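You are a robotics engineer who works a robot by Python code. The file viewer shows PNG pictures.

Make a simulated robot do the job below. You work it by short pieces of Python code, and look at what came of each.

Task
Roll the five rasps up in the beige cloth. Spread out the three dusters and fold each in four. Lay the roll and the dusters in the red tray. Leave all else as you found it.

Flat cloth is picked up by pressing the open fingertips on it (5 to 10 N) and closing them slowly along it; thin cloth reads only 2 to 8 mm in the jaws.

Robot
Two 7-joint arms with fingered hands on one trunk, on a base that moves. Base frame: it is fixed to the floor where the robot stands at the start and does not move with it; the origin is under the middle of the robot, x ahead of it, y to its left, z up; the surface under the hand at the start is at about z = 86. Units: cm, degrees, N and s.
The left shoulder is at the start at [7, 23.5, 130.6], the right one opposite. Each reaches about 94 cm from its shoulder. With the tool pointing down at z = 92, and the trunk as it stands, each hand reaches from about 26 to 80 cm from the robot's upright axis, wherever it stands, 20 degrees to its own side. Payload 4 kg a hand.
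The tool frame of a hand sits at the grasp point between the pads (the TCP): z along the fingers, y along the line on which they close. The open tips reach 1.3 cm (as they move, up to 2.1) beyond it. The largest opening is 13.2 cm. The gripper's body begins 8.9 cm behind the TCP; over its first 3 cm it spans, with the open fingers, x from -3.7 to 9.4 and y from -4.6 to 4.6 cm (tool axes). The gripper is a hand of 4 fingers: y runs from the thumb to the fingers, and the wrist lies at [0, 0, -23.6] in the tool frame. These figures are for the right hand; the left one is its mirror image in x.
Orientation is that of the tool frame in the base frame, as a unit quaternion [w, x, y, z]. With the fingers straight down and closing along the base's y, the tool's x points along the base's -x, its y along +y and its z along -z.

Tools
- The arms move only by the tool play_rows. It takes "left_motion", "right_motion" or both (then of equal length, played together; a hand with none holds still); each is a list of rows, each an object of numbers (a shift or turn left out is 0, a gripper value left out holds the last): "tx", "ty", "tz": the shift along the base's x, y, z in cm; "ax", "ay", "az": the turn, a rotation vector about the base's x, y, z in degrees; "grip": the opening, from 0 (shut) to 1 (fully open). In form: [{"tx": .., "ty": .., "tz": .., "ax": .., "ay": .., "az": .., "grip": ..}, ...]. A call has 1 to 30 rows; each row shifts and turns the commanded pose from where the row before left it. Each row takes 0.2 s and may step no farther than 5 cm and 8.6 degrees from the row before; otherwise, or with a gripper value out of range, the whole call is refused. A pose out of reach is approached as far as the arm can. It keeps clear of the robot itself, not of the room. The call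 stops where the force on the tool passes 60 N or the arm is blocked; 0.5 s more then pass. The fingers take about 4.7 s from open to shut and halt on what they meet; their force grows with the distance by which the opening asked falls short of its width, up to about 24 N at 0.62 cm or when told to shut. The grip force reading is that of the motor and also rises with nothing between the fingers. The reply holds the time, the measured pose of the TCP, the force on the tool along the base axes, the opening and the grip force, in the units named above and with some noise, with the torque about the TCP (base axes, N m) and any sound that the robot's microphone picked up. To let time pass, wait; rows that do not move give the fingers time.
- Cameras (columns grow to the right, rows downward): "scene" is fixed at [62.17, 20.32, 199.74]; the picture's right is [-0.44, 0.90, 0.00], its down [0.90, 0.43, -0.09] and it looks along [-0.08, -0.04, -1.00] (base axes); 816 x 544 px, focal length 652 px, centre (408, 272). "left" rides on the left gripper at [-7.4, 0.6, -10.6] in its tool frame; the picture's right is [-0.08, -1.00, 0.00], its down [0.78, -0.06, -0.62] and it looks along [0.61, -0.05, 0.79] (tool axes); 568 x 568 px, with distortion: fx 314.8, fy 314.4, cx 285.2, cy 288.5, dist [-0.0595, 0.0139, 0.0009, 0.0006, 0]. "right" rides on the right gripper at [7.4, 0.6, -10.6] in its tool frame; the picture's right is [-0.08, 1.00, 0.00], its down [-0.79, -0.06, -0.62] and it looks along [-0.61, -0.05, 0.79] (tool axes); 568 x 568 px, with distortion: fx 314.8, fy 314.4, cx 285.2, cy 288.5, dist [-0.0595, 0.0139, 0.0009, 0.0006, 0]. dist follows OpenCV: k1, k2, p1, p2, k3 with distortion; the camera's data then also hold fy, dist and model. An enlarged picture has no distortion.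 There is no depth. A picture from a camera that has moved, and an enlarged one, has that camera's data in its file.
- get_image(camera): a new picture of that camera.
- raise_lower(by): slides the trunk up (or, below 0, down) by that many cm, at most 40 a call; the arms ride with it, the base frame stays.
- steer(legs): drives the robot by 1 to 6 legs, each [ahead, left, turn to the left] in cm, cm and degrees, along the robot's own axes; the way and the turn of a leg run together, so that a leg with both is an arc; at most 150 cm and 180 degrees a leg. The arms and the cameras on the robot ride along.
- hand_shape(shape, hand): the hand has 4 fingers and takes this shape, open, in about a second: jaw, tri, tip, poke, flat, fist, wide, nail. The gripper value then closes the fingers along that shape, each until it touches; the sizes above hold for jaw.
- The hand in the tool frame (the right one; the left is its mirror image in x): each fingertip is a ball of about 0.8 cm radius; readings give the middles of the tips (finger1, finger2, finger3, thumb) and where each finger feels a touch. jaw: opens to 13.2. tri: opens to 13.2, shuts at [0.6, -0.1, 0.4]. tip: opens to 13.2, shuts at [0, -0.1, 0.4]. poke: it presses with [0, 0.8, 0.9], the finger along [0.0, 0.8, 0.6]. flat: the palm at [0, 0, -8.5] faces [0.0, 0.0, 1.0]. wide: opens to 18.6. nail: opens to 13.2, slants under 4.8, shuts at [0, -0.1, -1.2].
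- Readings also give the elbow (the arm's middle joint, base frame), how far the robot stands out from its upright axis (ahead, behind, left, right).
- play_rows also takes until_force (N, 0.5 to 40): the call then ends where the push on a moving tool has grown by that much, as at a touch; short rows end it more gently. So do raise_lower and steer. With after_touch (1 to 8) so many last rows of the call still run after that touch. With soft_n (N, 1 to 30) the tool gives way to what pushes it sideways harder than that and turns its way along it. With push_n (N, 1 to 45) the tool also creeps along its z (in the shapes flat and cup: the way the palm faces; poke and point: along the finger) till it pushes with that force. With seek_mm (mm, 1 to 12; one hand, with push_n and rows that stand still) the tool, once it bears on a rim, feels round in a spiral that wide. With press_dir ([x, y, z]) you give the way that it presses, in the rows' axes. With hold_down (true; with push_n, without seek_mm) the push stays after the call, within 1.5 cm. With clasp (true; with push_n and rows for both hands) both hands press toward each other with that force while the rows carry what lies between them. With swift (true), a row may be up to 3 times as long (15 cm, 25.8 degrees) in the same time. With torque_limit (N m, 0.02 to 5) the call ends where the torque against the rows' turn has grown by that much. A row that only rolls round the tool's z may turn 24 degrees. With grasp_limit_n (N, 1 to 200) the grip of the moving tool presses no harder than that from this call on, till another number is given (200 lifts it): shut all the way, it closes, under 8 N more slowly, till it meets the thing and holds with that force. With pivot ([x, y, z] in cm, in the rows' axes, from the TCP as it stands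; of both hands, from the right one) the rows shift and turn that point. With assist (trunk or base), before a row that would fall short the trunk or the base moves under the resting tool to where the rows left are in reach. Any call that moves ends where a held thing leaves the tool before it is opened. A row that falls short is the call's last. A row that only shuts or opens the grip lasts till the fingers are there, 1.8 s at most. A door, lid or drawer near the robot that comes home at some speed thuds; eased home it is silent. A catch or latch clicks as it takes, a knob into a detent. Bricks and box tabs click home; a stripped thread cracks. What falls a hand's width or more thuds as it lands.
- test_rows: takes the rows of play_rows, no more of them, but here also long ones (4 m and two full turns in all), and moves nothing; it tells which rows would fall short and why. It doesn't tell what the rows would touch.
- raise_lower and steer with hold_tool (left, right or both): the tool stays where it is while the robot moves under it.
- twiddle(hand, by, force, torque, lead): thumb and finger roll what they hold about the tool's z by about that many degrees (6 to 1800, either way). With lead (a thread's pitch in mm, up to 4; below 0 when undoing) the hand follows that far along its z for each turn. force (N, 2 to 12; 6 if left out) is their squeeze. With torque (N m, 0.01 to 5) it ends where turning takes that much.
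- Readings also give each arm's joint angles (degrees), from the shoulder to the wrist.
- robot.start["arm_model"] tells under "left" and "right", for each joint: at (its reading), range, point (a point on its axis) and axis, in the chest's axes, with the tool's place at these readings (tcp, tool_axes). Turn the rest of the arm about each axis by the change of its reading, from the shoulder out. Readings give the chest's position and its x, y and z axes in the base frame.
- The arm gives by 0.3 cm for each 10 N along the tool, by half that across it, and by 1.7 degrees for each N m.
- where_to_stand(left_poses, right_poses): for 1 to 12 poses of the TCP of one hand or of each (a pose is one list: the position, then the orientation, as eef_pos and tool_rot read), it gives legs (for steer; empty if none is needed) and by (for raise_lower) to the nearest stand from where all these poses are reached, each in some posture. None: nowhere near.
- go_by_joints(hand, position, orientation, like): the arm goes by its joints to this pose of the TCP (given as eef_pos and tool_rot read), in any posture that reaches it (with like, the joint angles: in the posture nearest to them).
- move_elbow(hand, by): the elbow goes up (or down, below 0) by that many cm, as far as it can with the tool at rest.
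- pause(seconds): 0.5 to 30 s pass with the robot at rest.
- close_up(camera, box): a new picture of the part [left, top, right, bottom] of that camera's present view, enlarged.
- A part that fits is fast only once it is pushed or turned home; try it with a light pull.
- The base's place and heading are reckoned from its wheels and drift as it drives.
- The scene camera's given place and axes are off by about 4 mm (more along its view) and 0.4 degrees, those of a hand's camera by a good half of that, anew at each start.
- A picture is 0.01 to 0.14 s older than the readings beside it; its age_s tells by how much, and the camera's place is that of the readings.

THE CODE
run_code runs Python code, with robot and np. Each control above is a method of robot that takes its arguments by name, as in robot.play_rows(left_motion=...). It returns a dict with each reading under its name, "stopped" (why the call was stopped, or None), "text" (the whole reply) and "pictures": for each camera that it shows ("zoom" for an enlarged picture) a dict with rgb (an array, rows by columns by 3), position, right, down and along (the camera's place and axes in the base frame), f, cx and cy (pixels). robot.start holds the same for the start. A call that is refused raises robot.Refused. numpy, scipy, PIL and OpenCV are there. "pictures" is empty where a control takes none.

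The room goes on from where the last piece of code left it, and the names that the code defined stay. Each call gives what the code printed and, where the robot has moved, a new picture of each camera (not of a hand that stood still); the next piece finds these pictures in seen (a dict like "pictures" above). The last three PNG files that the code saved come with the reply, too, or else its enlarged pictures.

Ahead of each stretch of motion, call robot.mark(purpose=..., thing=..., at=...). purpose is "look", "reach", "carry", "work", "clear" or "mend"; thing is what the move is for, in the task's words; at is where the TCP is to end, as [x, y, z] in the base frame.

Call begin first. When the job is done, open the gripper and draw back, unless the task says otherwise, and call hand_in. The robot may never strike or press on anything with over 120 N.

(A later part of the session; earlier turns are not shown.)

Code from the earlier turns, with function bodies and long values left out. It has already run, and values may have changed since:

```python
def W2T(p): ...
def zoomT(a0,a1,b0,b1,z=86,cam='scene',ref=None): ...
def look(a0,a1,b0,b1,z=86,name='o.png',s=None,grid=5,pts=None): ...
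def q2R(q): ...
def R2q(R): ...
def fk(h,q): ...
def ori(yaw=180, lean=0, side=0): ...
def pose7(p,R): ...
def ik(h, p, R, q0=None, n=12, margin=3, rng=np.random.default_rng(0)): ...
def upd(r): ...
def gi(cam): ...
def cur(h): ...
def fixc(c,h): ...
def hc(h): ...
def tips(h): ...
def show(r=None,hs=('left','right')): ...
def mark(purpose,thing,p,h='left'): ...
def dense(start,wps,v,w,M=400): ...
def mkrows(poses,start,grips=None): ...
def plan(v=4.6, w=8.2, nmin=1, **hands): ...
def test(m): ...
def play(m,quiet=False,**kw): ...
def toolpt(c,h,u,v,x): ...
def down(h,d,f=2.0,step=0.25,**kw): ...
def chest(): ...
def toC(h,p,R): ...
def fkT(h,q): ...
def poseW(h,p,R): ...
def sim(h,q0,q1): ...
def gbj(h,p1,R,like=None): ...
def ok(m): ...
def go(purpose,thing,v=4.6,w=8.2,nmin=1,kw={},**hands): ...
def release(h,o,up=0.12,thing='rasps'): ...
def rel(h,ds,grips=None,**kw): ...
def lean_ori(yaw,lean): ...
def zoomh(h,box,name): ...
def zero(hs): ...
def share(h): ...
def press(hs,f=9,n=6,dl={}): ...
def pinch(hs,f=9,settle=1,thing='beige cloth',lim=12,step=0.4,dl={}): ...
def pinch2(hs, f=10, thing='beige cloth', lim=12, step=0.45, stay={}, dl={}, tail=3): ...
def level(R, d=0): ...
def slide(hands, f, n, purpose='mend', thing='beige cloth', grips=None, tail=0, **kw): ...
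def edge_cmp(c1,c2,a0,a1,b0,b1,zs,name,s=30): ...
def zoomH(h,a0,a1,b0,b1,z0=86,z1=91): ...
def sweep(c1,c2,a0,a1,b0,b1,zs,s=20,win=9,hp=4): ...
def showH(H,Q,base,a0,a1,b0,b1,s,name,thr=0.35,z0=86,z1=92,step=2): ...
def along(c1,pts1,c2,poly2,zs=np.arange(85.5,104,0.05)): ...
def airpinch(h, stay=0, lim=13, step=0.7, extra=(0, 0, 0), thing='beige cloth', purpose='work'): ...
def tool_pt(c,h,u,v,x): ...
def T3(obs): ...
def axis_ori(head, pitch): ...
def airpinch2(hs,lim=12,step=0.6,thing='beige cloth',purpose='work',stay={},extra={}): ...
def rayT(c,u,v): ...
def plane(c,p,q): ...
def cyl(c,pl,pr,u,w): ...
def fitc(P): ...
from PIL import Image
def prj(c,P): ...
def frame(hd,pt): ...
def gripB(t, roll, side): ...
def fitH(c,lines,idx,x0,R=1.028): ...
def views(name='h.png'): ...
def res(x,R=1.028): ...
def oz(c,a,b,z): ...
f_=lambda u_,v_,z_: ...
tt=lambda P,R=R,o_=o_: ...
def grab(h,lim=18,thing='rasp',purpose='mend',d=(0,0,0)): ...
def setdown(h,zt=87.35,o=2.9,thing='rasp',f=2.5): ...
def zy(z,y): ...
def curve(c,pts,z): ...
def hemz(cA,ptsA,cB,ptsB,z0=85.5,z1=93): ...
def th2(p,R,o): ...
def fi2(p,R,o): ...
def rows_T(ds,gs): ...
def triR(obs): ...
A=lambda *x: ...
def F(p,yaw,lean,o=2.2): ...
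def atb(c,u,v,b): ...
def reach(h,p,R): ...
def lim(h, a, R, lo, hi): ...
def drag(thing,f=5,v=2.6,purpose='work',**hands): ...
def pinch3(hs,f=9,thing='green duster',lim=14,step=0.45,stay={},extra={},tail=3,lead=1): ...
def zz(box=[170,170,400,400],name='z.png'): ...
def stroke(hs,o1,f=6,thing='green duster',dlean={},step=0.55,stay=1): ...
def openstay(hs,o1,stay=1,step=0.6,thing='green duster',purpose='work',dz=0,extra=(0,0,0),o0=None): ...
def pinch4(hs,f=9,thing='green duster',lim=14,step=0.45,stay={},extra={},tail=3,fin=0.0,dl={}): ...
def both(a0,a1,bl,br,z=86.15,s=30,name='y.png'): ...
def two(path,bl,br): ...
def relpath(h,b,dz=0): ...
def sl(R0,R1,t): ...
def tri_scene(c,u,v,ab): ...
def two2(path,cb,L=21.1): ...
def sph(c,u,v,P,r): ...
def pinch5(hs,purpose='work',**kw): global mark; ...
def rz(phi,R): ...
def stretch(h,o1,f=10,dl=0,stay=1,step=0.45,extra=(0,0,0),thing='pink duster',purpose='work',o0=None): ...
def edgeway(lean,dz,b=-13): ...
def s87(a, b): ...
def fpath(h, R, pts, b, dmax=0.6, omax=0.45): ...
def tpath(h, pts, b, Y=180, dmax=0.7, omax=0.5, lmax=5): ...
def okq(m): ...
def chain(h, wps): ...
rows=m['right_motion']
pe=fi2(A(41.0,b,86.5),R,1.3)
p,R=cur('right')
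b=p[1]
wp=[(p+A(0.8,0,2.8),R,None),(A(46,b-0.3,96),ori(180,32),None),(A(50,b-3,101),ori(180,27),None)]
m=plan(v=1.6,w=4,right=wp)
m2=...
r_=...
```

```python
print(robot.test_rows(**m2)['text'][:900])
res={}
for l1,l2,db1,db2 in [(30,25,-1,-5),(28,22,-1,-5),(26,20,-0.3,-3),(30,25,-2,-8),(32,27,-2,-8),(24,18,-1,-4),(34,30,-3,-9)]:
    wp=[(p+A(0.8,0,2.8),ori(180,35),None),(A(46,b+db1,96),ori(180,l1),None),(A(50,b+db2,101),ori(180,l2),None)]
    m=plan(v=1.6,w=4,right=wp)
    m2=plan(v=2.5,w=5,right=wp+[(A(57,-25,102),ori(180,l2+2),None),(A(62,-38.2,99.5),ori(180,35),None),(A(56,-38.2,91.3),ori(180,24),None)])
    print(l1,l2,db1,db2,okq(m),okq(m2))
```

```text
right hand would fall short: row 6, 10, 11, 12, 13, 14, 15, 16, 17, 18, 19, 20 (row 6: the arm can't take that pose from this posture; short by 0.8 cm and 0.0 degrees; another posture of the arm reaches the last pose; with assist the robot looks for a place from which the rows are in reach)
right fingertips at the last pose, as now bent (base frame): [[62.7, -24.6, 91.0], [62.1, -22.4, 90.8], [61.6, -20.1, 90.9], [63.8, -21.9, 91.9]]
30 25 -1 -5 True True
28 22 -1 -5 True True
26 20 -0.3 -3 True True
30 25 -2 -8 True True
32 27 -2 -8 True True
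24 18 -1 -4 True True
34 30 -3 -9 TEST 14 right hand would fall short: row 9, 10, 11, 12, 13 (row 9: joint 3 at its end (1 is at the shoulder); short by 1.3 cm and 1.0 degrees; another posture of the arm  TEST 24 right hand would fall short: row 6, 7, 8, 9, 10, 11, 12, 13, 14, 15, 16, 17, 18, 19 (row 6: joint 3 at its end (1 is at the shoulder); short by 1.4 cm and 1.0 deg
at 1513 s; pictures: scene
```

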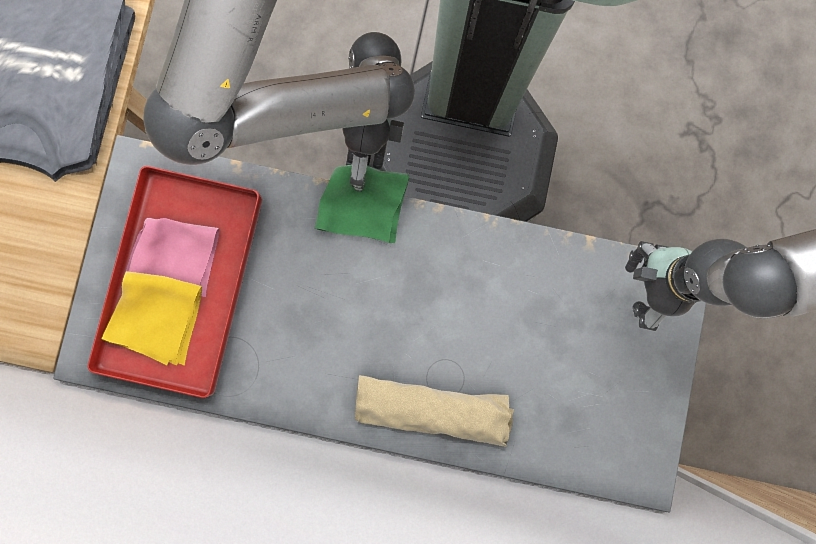

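```python
wp=[(p+A(0.8,0,2.8),ori(180,35),None),(A(46,b-1,96),ori(180,28),None),(A(50,b-5,101),ori(180,22),None)]
go('carry','green duster',v=1.6,w=4,right=wp)
r_=hc('right');Image.fromarray(r_['rgb']).resize((900,900)).save('h.png')
look(38,66,-28,0,z=95,name='o2.png',grid=2)
```

```text
t 1516.5 stopped None chest [ 13.03  10.94 144.55]
  right T [ 50.03 -13.51 101.02] y [-0.93  0.   -0.38] z [ 0.38 -0.   -0.93] F [-0.1   0.02 -0.2 ] open 0.71 gf 6.1 q [  83.   54. -119.  140.  -65.  -50.  -12.]
  >> right joints allow a turn about the tool's z of: [180.0, -160.0]
at 1517 s; pictures: scene, right, h.png, o2.png
```

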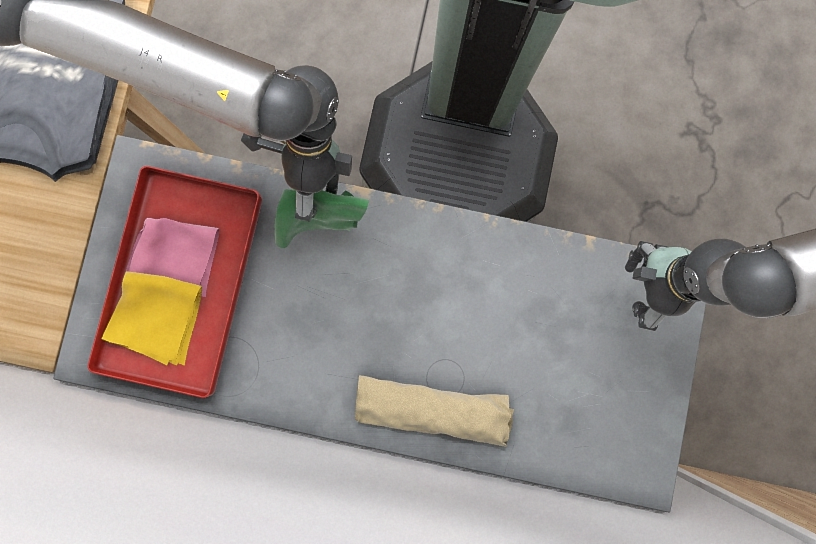

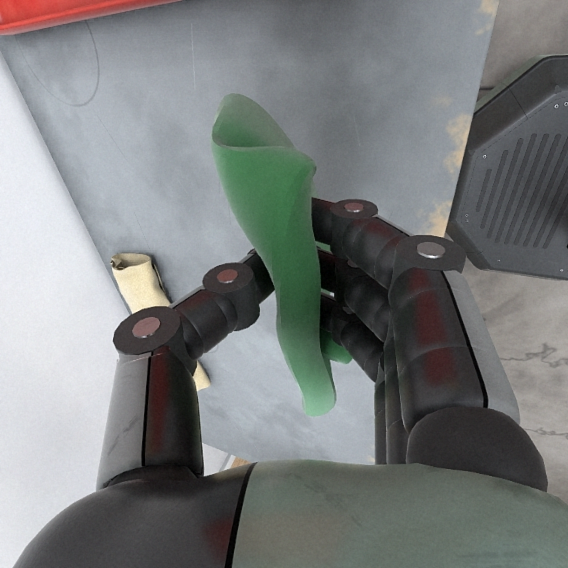

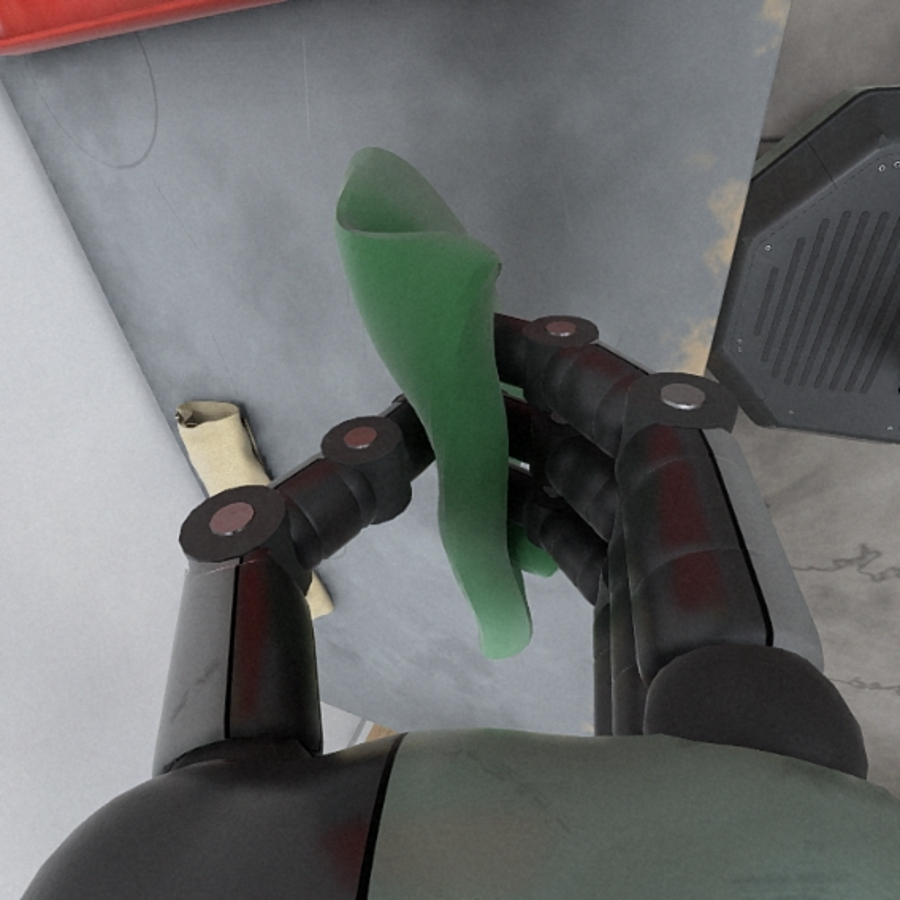

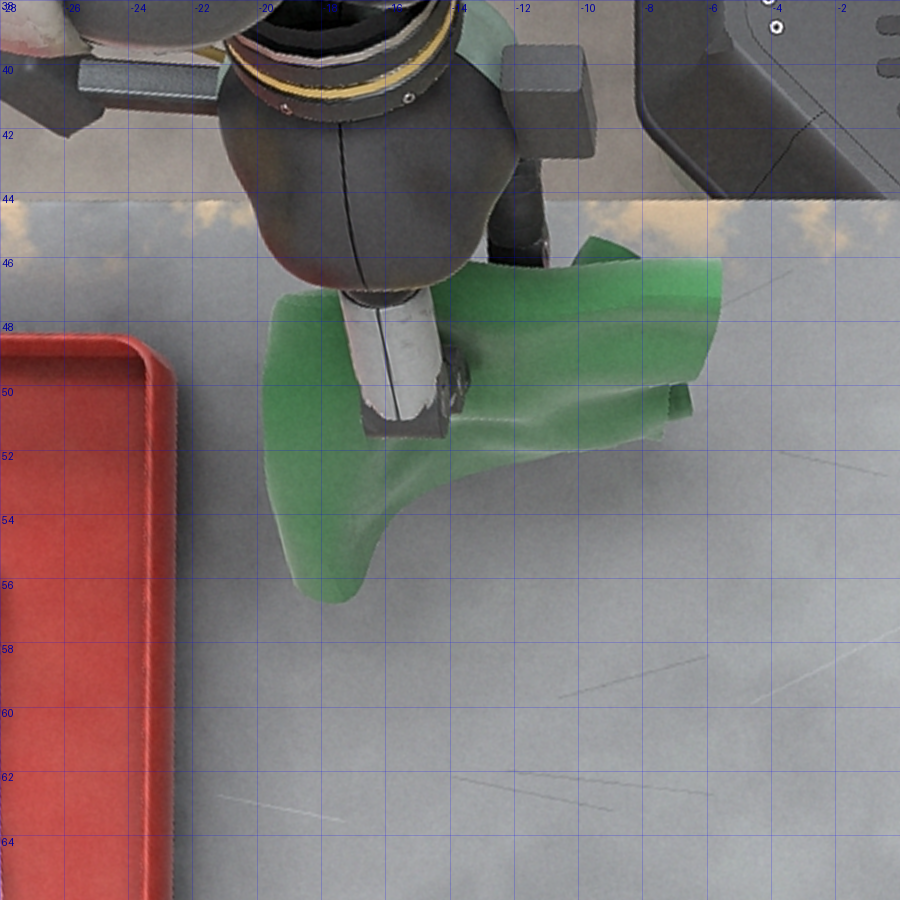

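```python
l_=hc('left');Image.fromarray(l_['rgb']).resize((900,900)).save('h.png')
zoomh('right',[200,180,400,440],'z2.png')
```

```text
at 1517 s; pictures: h.png, z2.png
```

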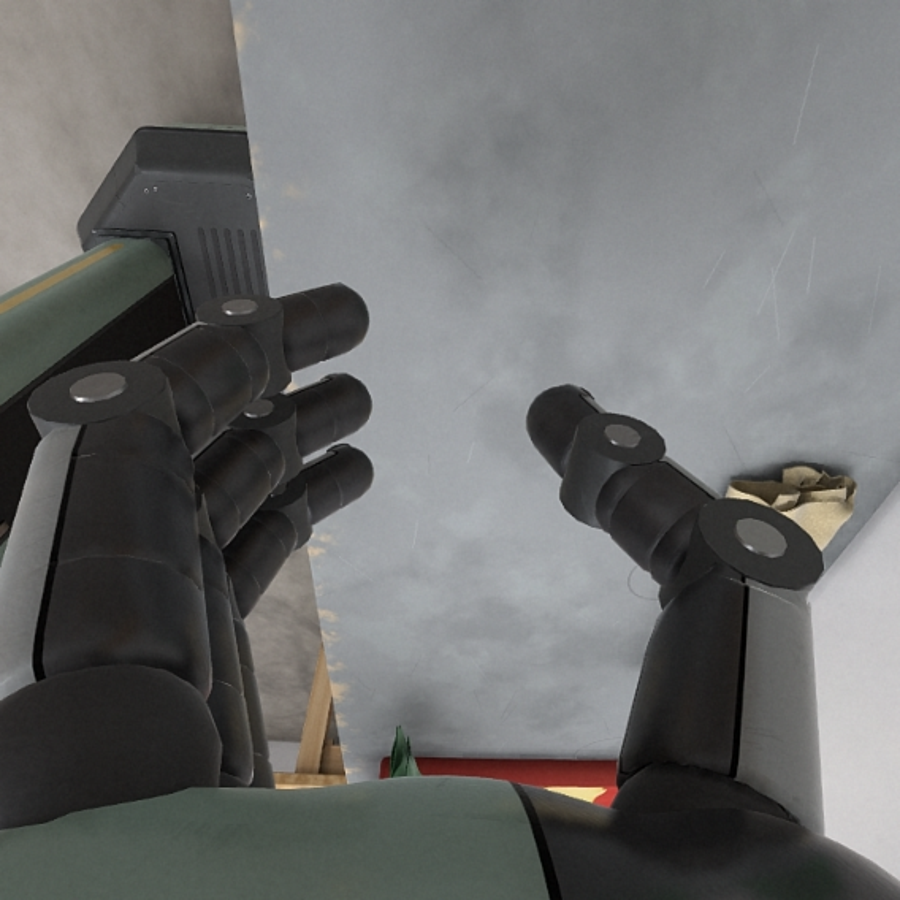

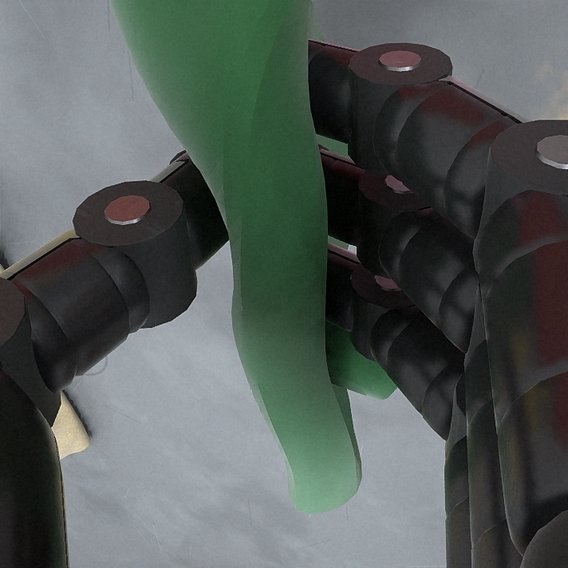

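```python
a0=55.0;B=-38.7
wp=[(A(55.5,-26,102),ori(180,26),None),(A(a0+5.7,B,100.2),ori(180,35),None)]
m2=plan(v=2.5,w=5,right=wp+[(A(a0+5.7,B,98),ori(180,35),None),(A(a0+2.2,B,94.6),ori(180,35),None),(A(a0,B,90.6),ori(180,24),None),(A(a0-4,B,90.6),ori(180,-9),None)])
print(okq(m2))
go('carry','green duster',v=2.2,w=4,right=wp)
r_=hc('right');Image.fromarray(r_['rgb']).resize((900,900)).save('h.png')
look(44,76,-52,-22,z=90,name='o2.png',grid=2)
```

```text
True
t 1520.7 stopped None chest [ 12.95  10.85 144.53]
  right T [ 60.7  -38.75 100.14] y [-0.82  0.   -0.57] z [ 0.57  0.01 -0.82] F [-0.26 -0.24  0.4 ] open 0.71 gf 5.8 q [  77.   92. -115.  114.  -18.  -21.  -84.]
  >> right joints allow a turn about the tool's z of: [250.0, -80.0]
at 1521 s; pictures: scene, right, h.png, o2.png
```

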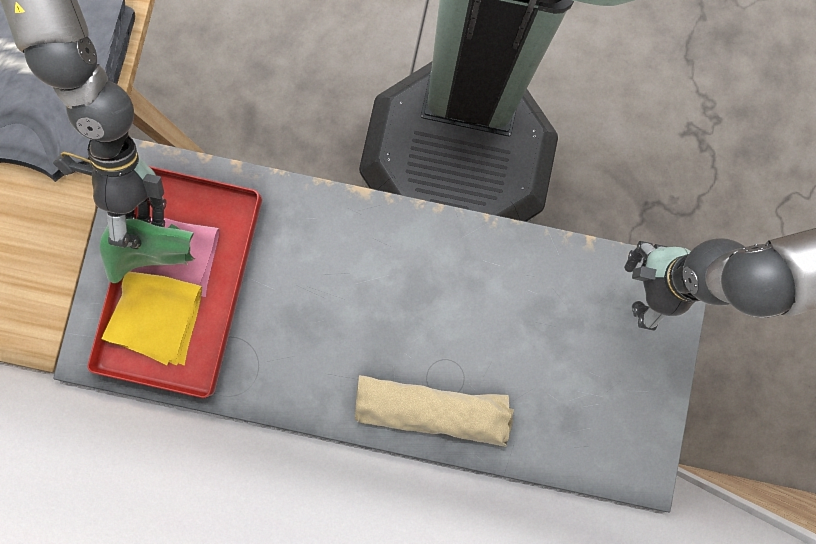

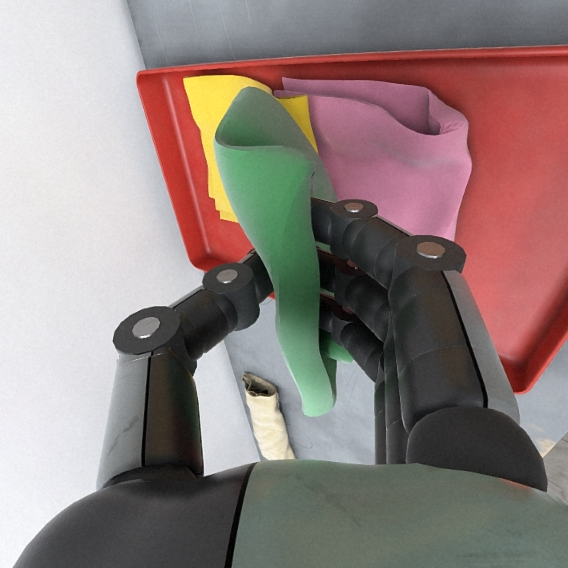

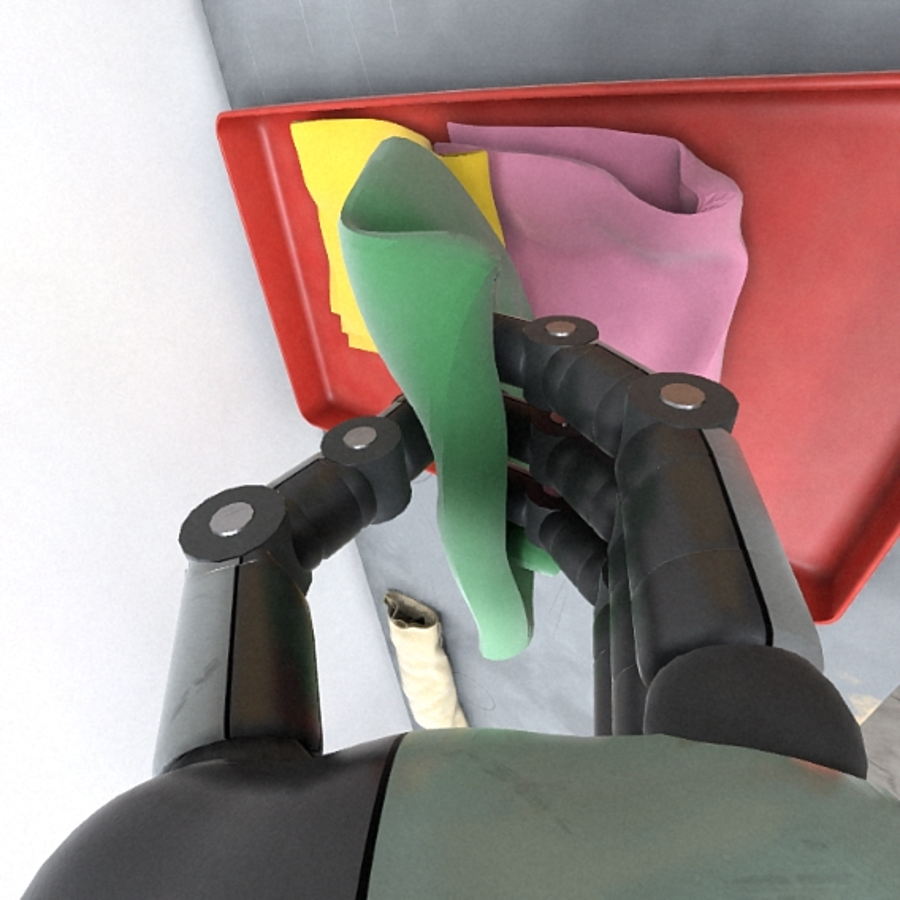

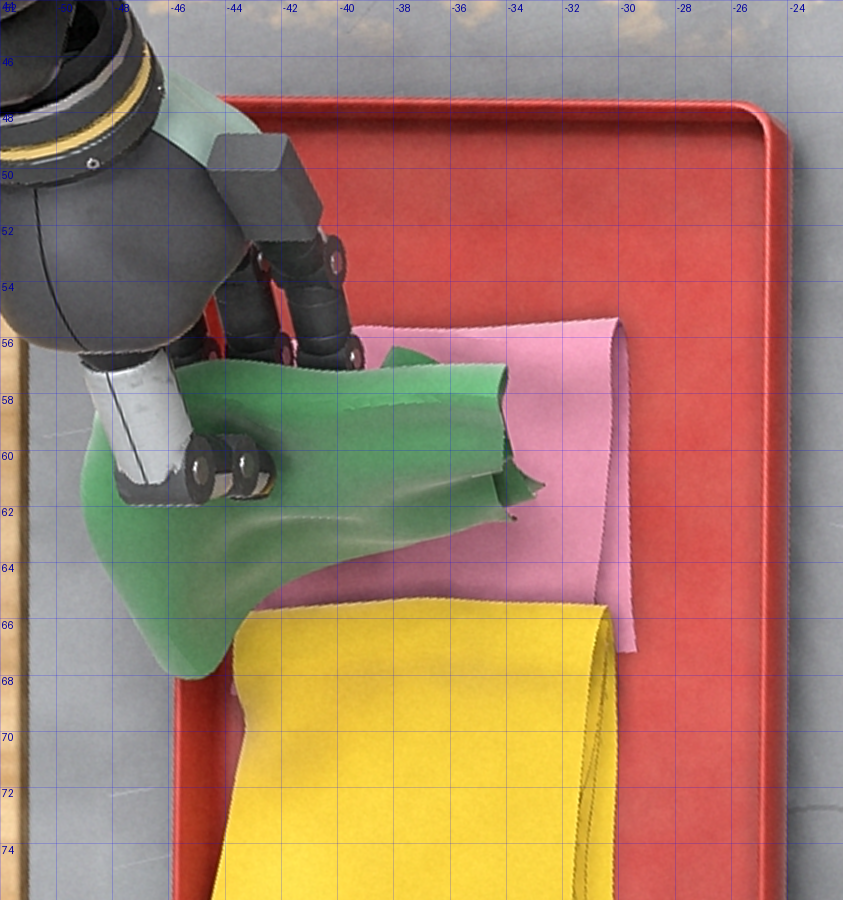

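```python
a0=54.7;B=-38.6
wp=[(A(62.0,B,97.7),ori(180,35),None),(A(60.3,B,96.3),ori(180,35),None),(A(57.9,B,94.6),ori(180,35),None),(A(55.9,B,92.6),ori(180,33),None)]
go('carry','green duster',v=0.9,w=3,right=wp)
r_=hc('right');Image.fromarray(r_['rgb']).resize((900,900)).save('h.png')
look(44,76,-52,-22,z=89,name='o2.png',grid=2)
```

```text
t 1524.2 stopped None chest [ 12.95  10.85 144.53]
  right T [ 55.83 -38.59  92.6 ] y [-0.84 -0.   -0.54] z [ 0.54 -0.   -0.84] F [-0.46 -0.2   0.2 ] open 0.71 gf 6.4 q [  66.   87. -121.  110.   -3.  -22.  -88.]
  >> right joints allow a turn about the tool's z of: [260.0, -80.0]
at 1525 s; pictures: scene, right, h.png, o2.png
```

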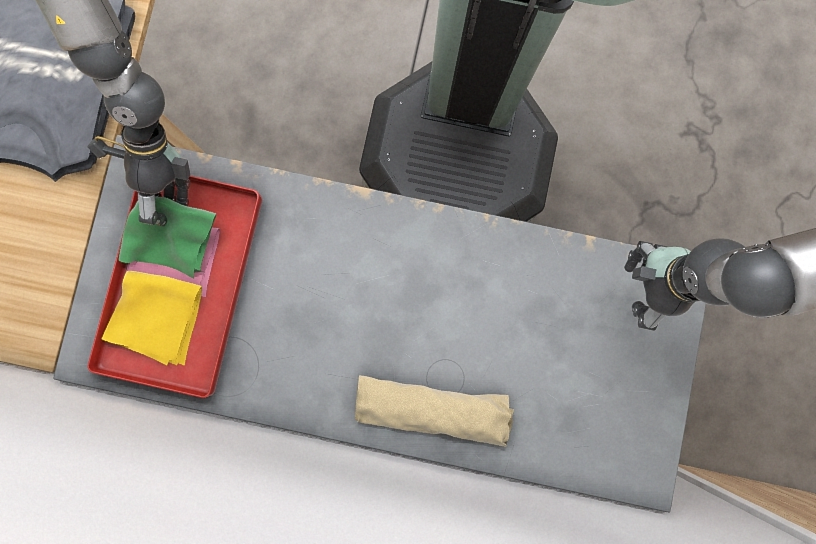

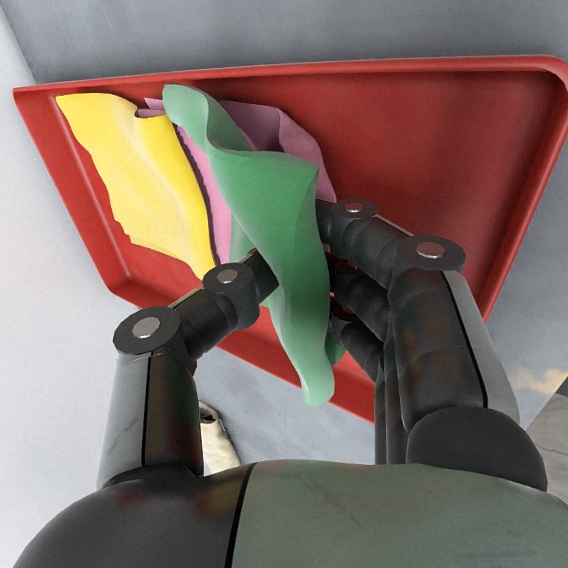

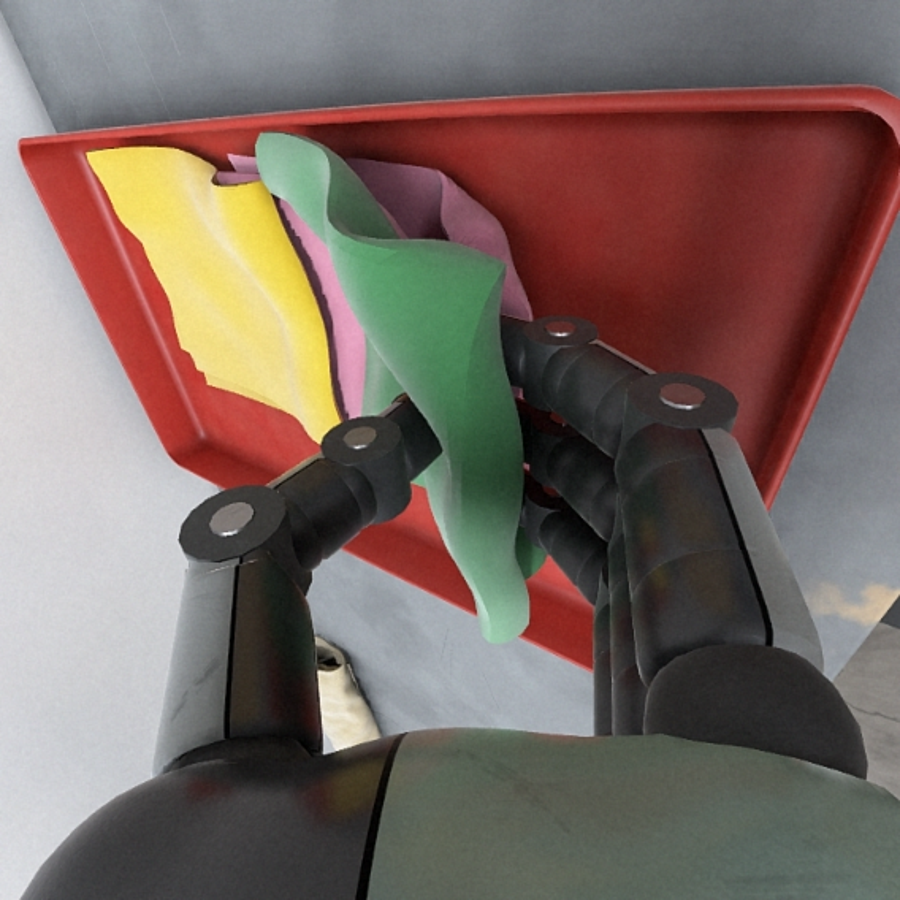

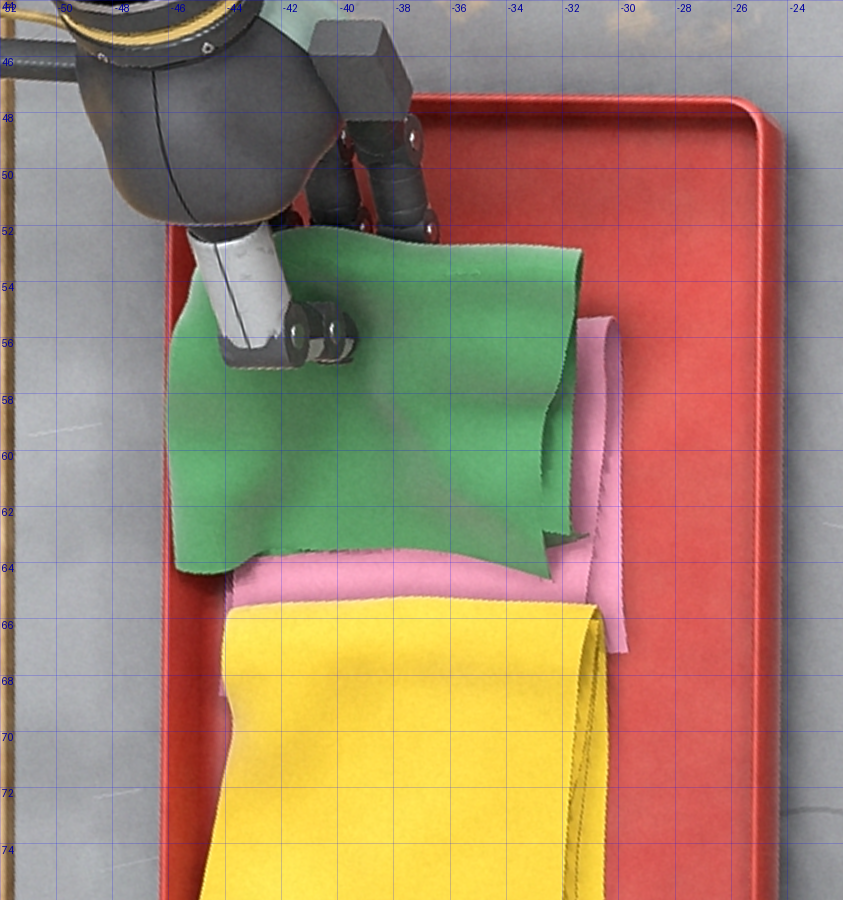

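```python
B=-38.3
go('carry','green duster',v=0.7,w=3,right=[(A(54.6,B,90.7),ori(180,24),None)])
print(tips('right').round(1))
r_=hc('right');Image.fromarray(r_['rgb']).resize((900,900)).save('h.png')
look(44,76,-52,-22,z=89,name='o2.png',grid=2)
t=tips('right')[3][0]
m=tpath('right',[(t-0.1,90.2,8,1.8),(t-0.3,89.6,-5,3.6),(t-0.6,89.4,-10,5.6),(t-1.4,89.7,-10,5.6)],B);print(okq(m))
```

```text
t 1526.9 stopped None chest [ 12.96  10.85 144.53]
  right T [ 54.62 -38.32  90.77] y [-0.91  0.   -0.4 ] z [ 0.4   0.   -0.91] F [-0.12 -0.07  0.3 ] open 0.71 gf 5.7 q [  68.   84. -119.  107.  -17.  -21.  -81.]
  >> right joints allow a turn about the tool's z of: [250.0, -90.0]
[[ 54.1 -40.6  90.1]
 [ 53.9 -38.3  89.9]
 [ 54.1 -36.   90. ]
 [ 55.7 -38.4  91.1]]
fingers [[53.0, 89.8], [52.8, 89.7], [52.5, 89.6], [52.1, 89.6], [51.6, 89.6], [51.1, 89.7], [50.6, 89.8], [50.1, 90.0], [49.5, 90.1], [49.0, 90.2], [48.4, 90.4], [47.9, 90.6], [47.5, 90.7], [47.1, 90.9]]
True
at 1527 s; pictures: scene, right, h.png, o2.png
```

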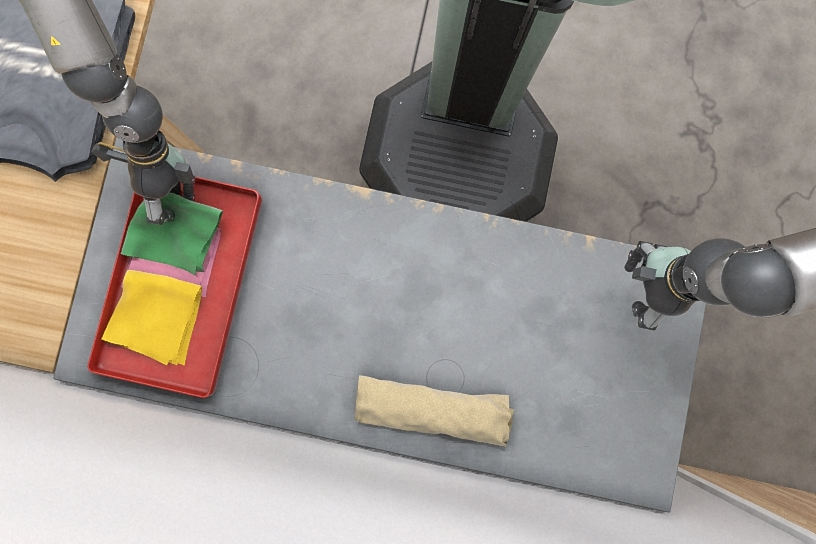

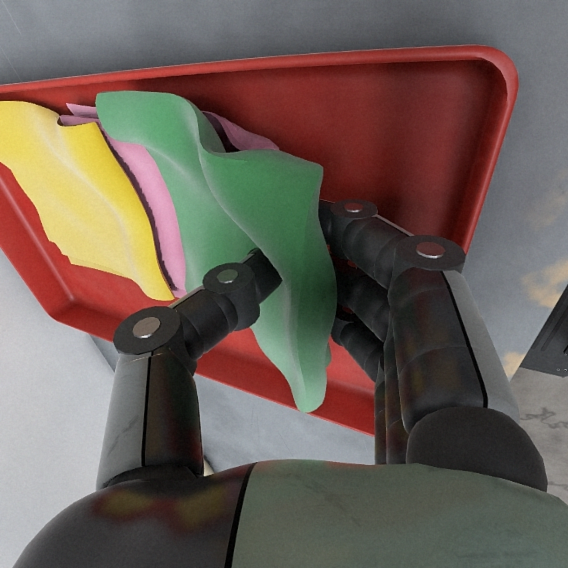

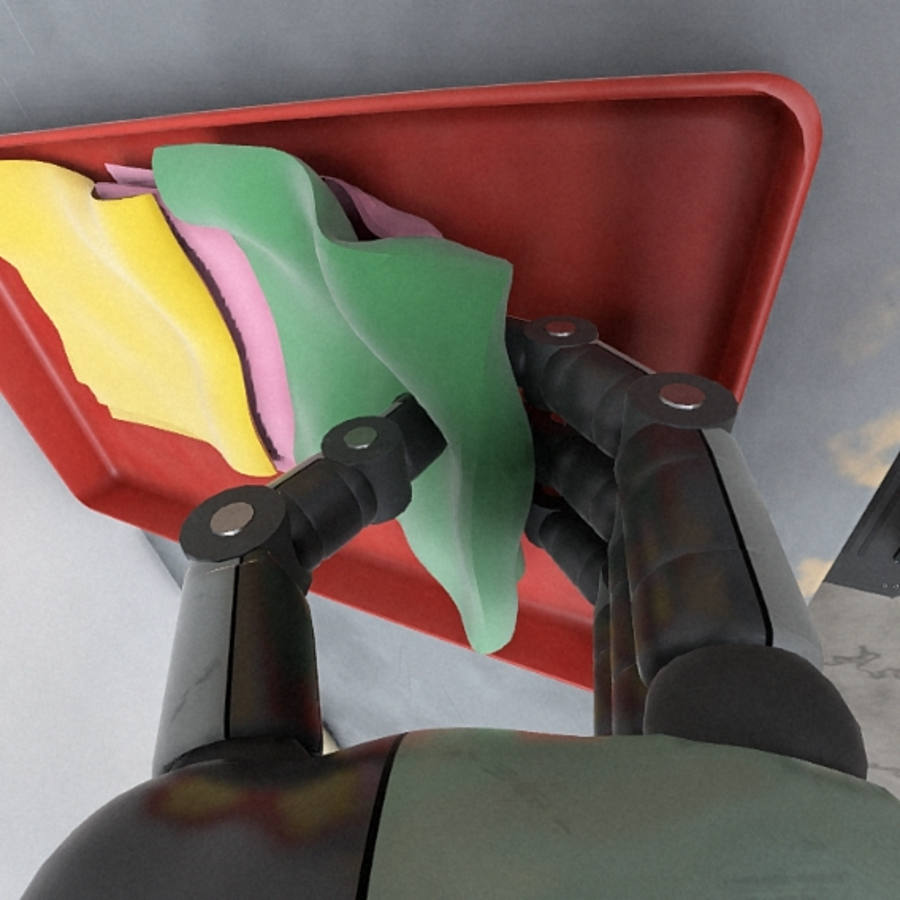

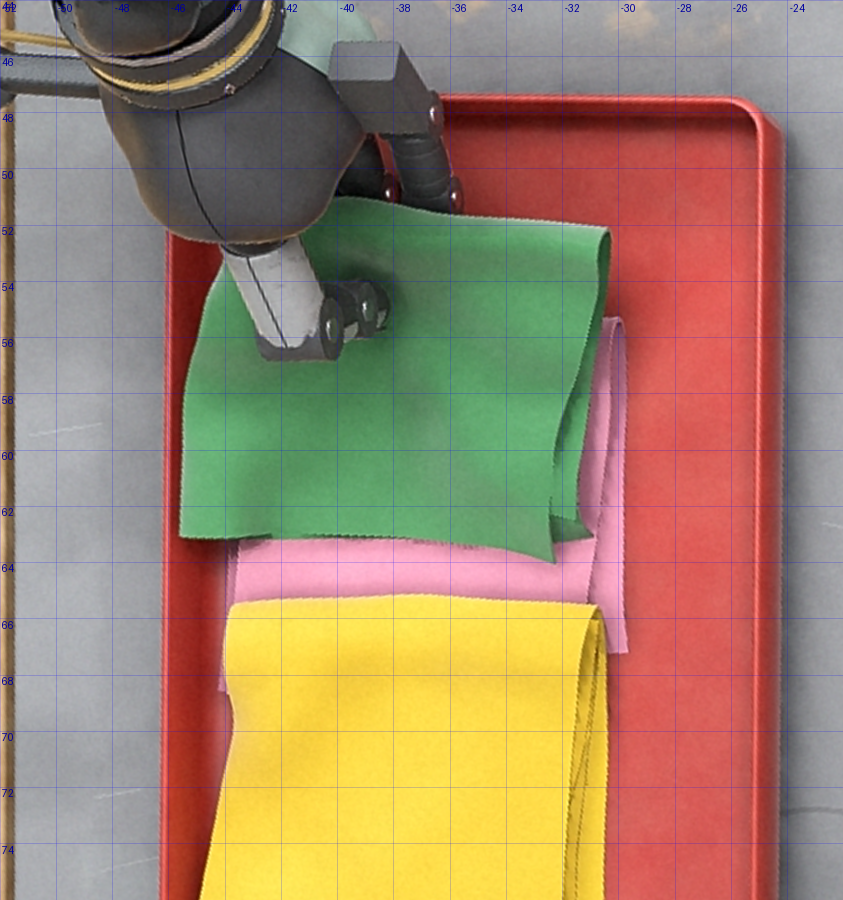

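```python
m=tpath('right',[(t-0.1,90.0,8,1.8),(t-0.3,89.4,-5,3.6),(t-0.5,89.3,-10,5.6)],B)
mark('clear','green duster',A(51.5,B,90.4),'right');play(m)
print(tips('right').round(1))
r_=hc('right');Image.fromarray(r_['rgb']).resize((900,900)).save('h.png')
look(44,76,-52,-22,z=89,name='o2.png',grid=2)
```

```text
fingers [[53.0, 89.7], [52.8, 89.6], [52.5, 89.5], [52.1, 89.4], [51.6, 89.4], [51.1, 89.5], [50.6, 89.6], [50.1, 89.8], [49.5, 89.9], [49.0, 90.1], [48.5, 90.3], [48.0, 90.5]]
t 1529.9 stopped None chest [ 13.05  10.85 144.54]
  right T [ 51.63 -38.27  90.3 ] y [-0.99  0.01  0.17] z [-0.17 -0.   -0.99] F [-0.41 -0.    0.9 ] open 5.25 gf 0.0 q [  75.   67. -114.   89.  -61.   -2.  -67.]
  >> right joints allow a turn about the tool's z of: [240.0, -110.0]
[[ 48.  -40.6  90.4]
 [ 48.1 -38.2  90.4]
 [ 48.1 -35.9  90.4]
 [ 55.1 -38.3  89.4]]
at 1530 s; pictures: scene, right, h.png, o2.png
```

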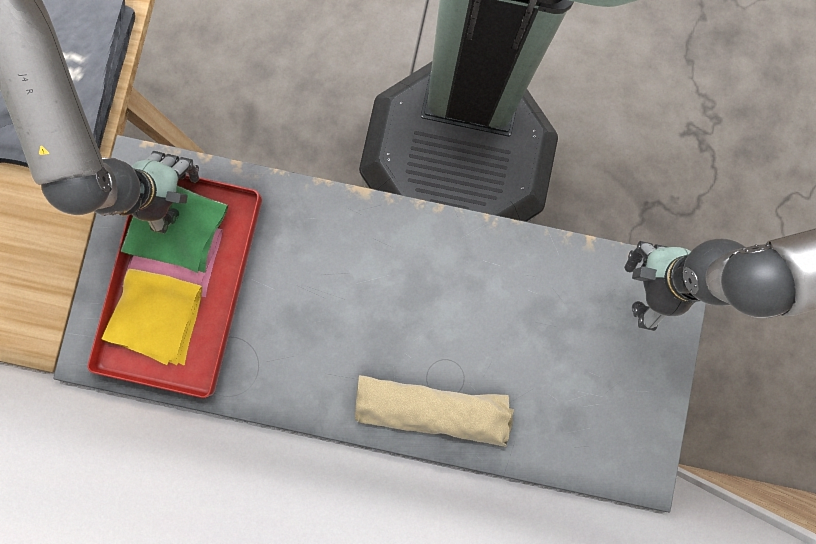

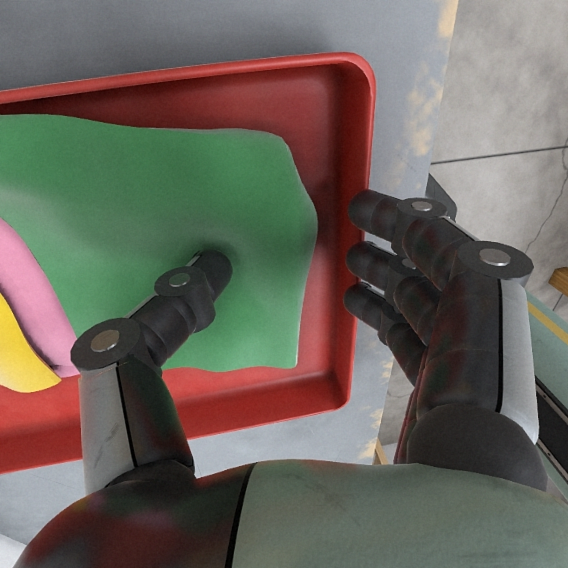

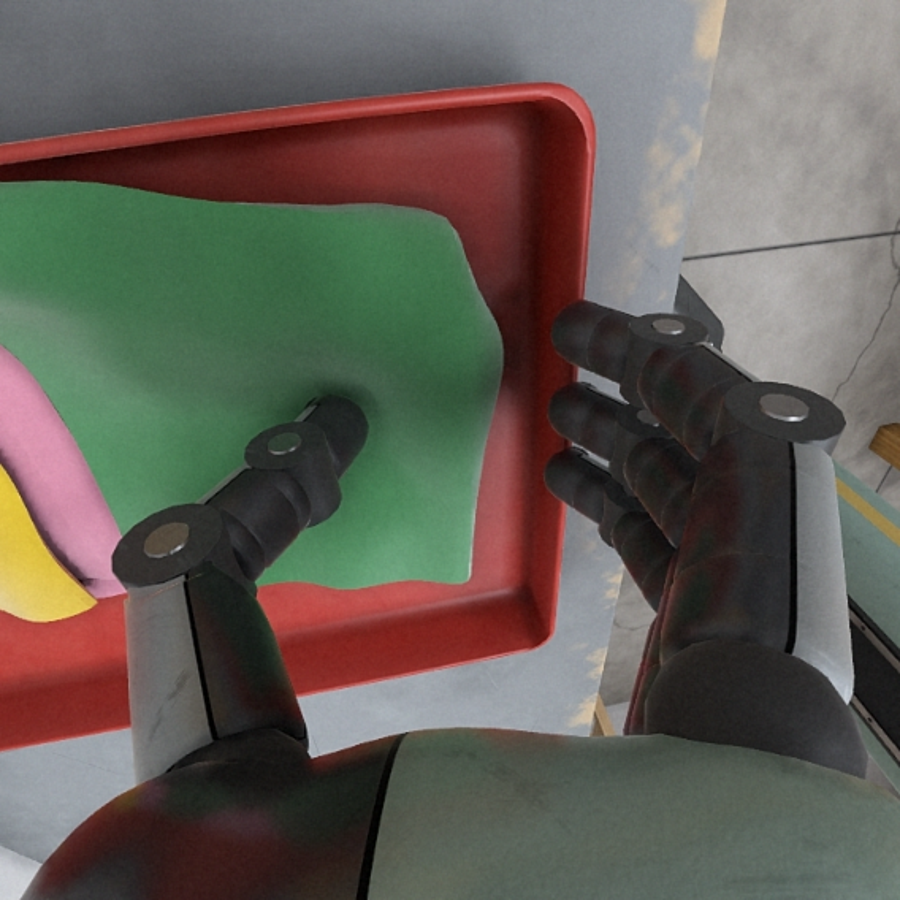

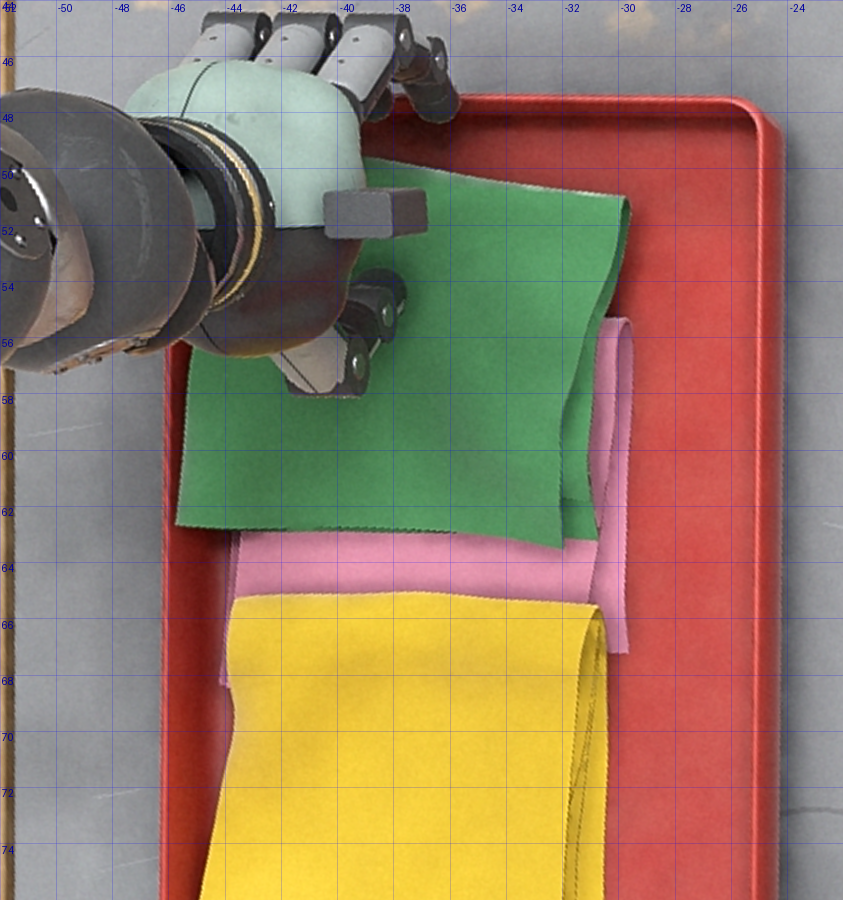

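```python
p,R=cur('right')
wp=[(p+A(-0.3,0,3),R,5.6),(p+A(0.5,1.5,8),ori(180,-6),5.6),(A(62,-8,103),ori(180),8.3)]
go('clear','green duster',v=3.5,w=6,right=wp)
look(44,88,-52,-18,z=88,name='o2.png',grid=2)
look(68,88,-6,30,z=88,name='o1.png',grid=2)
```

```text
t 1533.8 stopped None chest [ 13.1   11.01 144.58]
  right T [ 61.95  -7.99 102.95] y [-1.    0.    0.01] z [-0.01 -0.   -1.  ] F [-0.53 -0.08  0.6 ] open 8.26 gf 0.1 q [  89.   36. -107.  104.  -73.   -5.  -22.]
  >> right joints allow a turn about the tool's z of: [190.0, -160.0]
at 1534 s; pictures: scene, right, o2.png, o1.png
```

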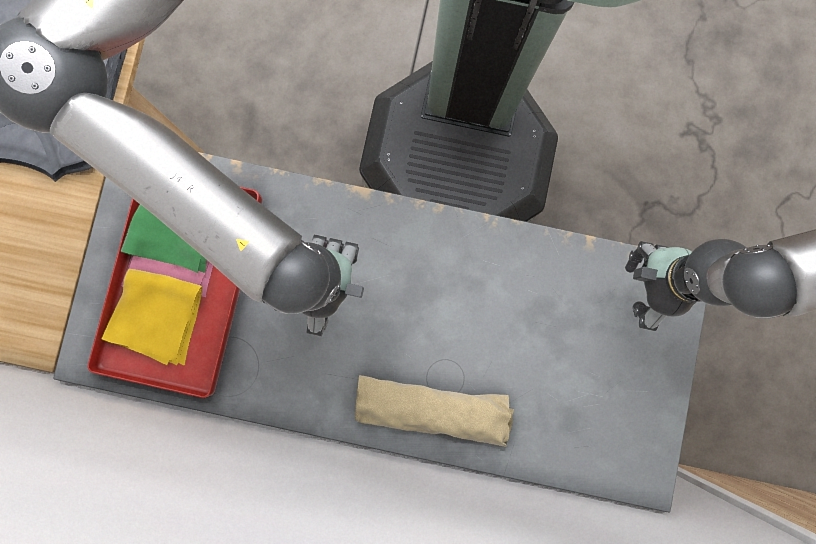

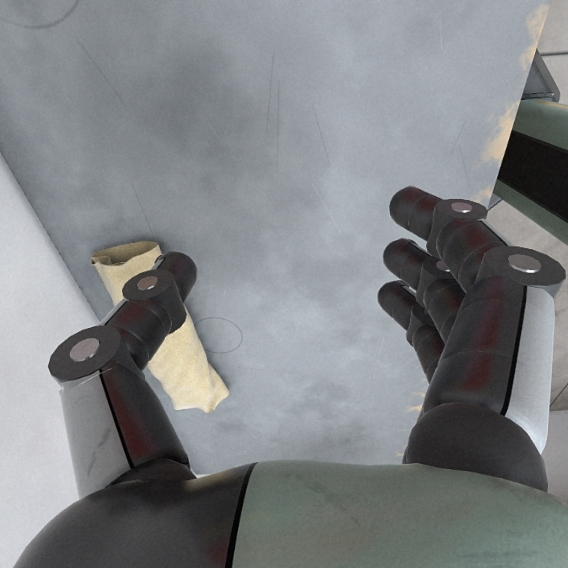

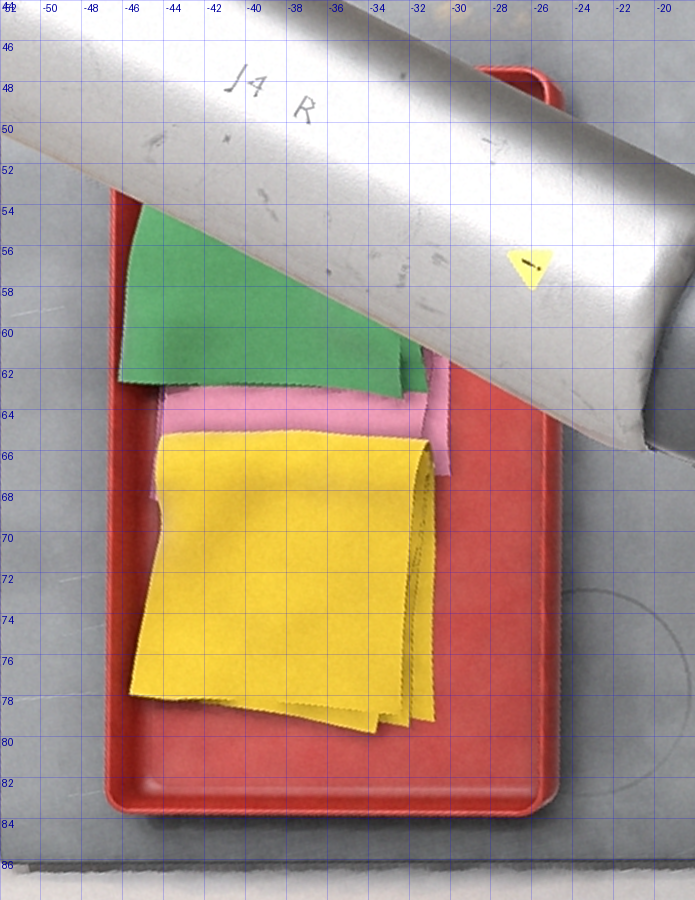

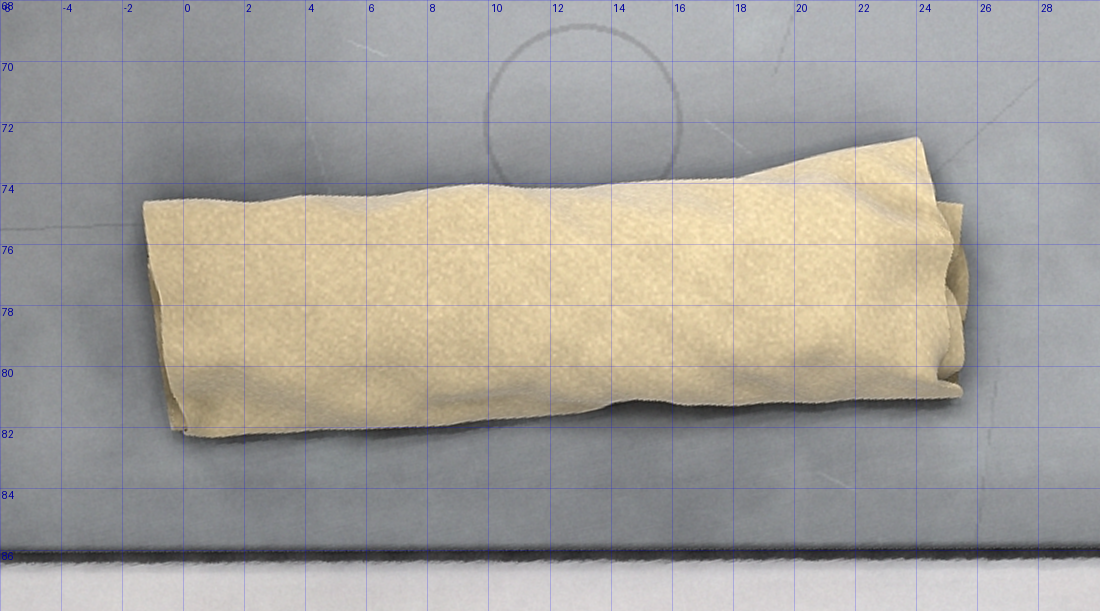

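```python
mark('reach','roll of rasps',cur('right')[0],'right')
r=upd(robot.raise_lower(by=-14,hold_tool='both'));show(r,['left','right'])
print(chain('right',[(A(76.5,13.5,97),ori(180)),(A(77.4,14.9,93),ori(180)),(A(77.4,14.9,87.55),ori(180)),(A(77.4,14.9,97),ori(180)),(A(70,-5,100.5),ori(210)),(A(65,-25,100.5),ori(255)),(A(64,-42,100.5),ori(272)),(A(64,-31,89),ori(272))])[:400])
look(44,88,-52,-18,z=88,name='o2.png',grid=2)
```

```text
t 1536.4 stopped None chest [ 13.04  10.99 130.69]
  left T [ 52.04  38.13 102.01] y [-1. -0.  0.] z [-0. -0. -1.] F [-0.19  0.05  0.1 ] open 4.0 gf 0.1 q [ 113.   62. -111.  134.  -82.    7.  -20.]
  right T [ 61.98  -8.   103.04] y [-1.   -0.    0.01] z [-0.01 -0.   -1.  ] F [-0.44 -0.1   0.3 ] open 8.26 gf 0.1 q [ 104.   38. -100.  110.  -84.   10.  -18.]
every row is in reach
right fingertips at the last pose, as now bent (base frame): [[72.4, -17.3, 88.7], [70.1, -18.0, 88.8], [67.9, -18.6, 88.7], [67.4, -8.3, 88.9]]
at 1536 s; pictures: scene, o2.png
```

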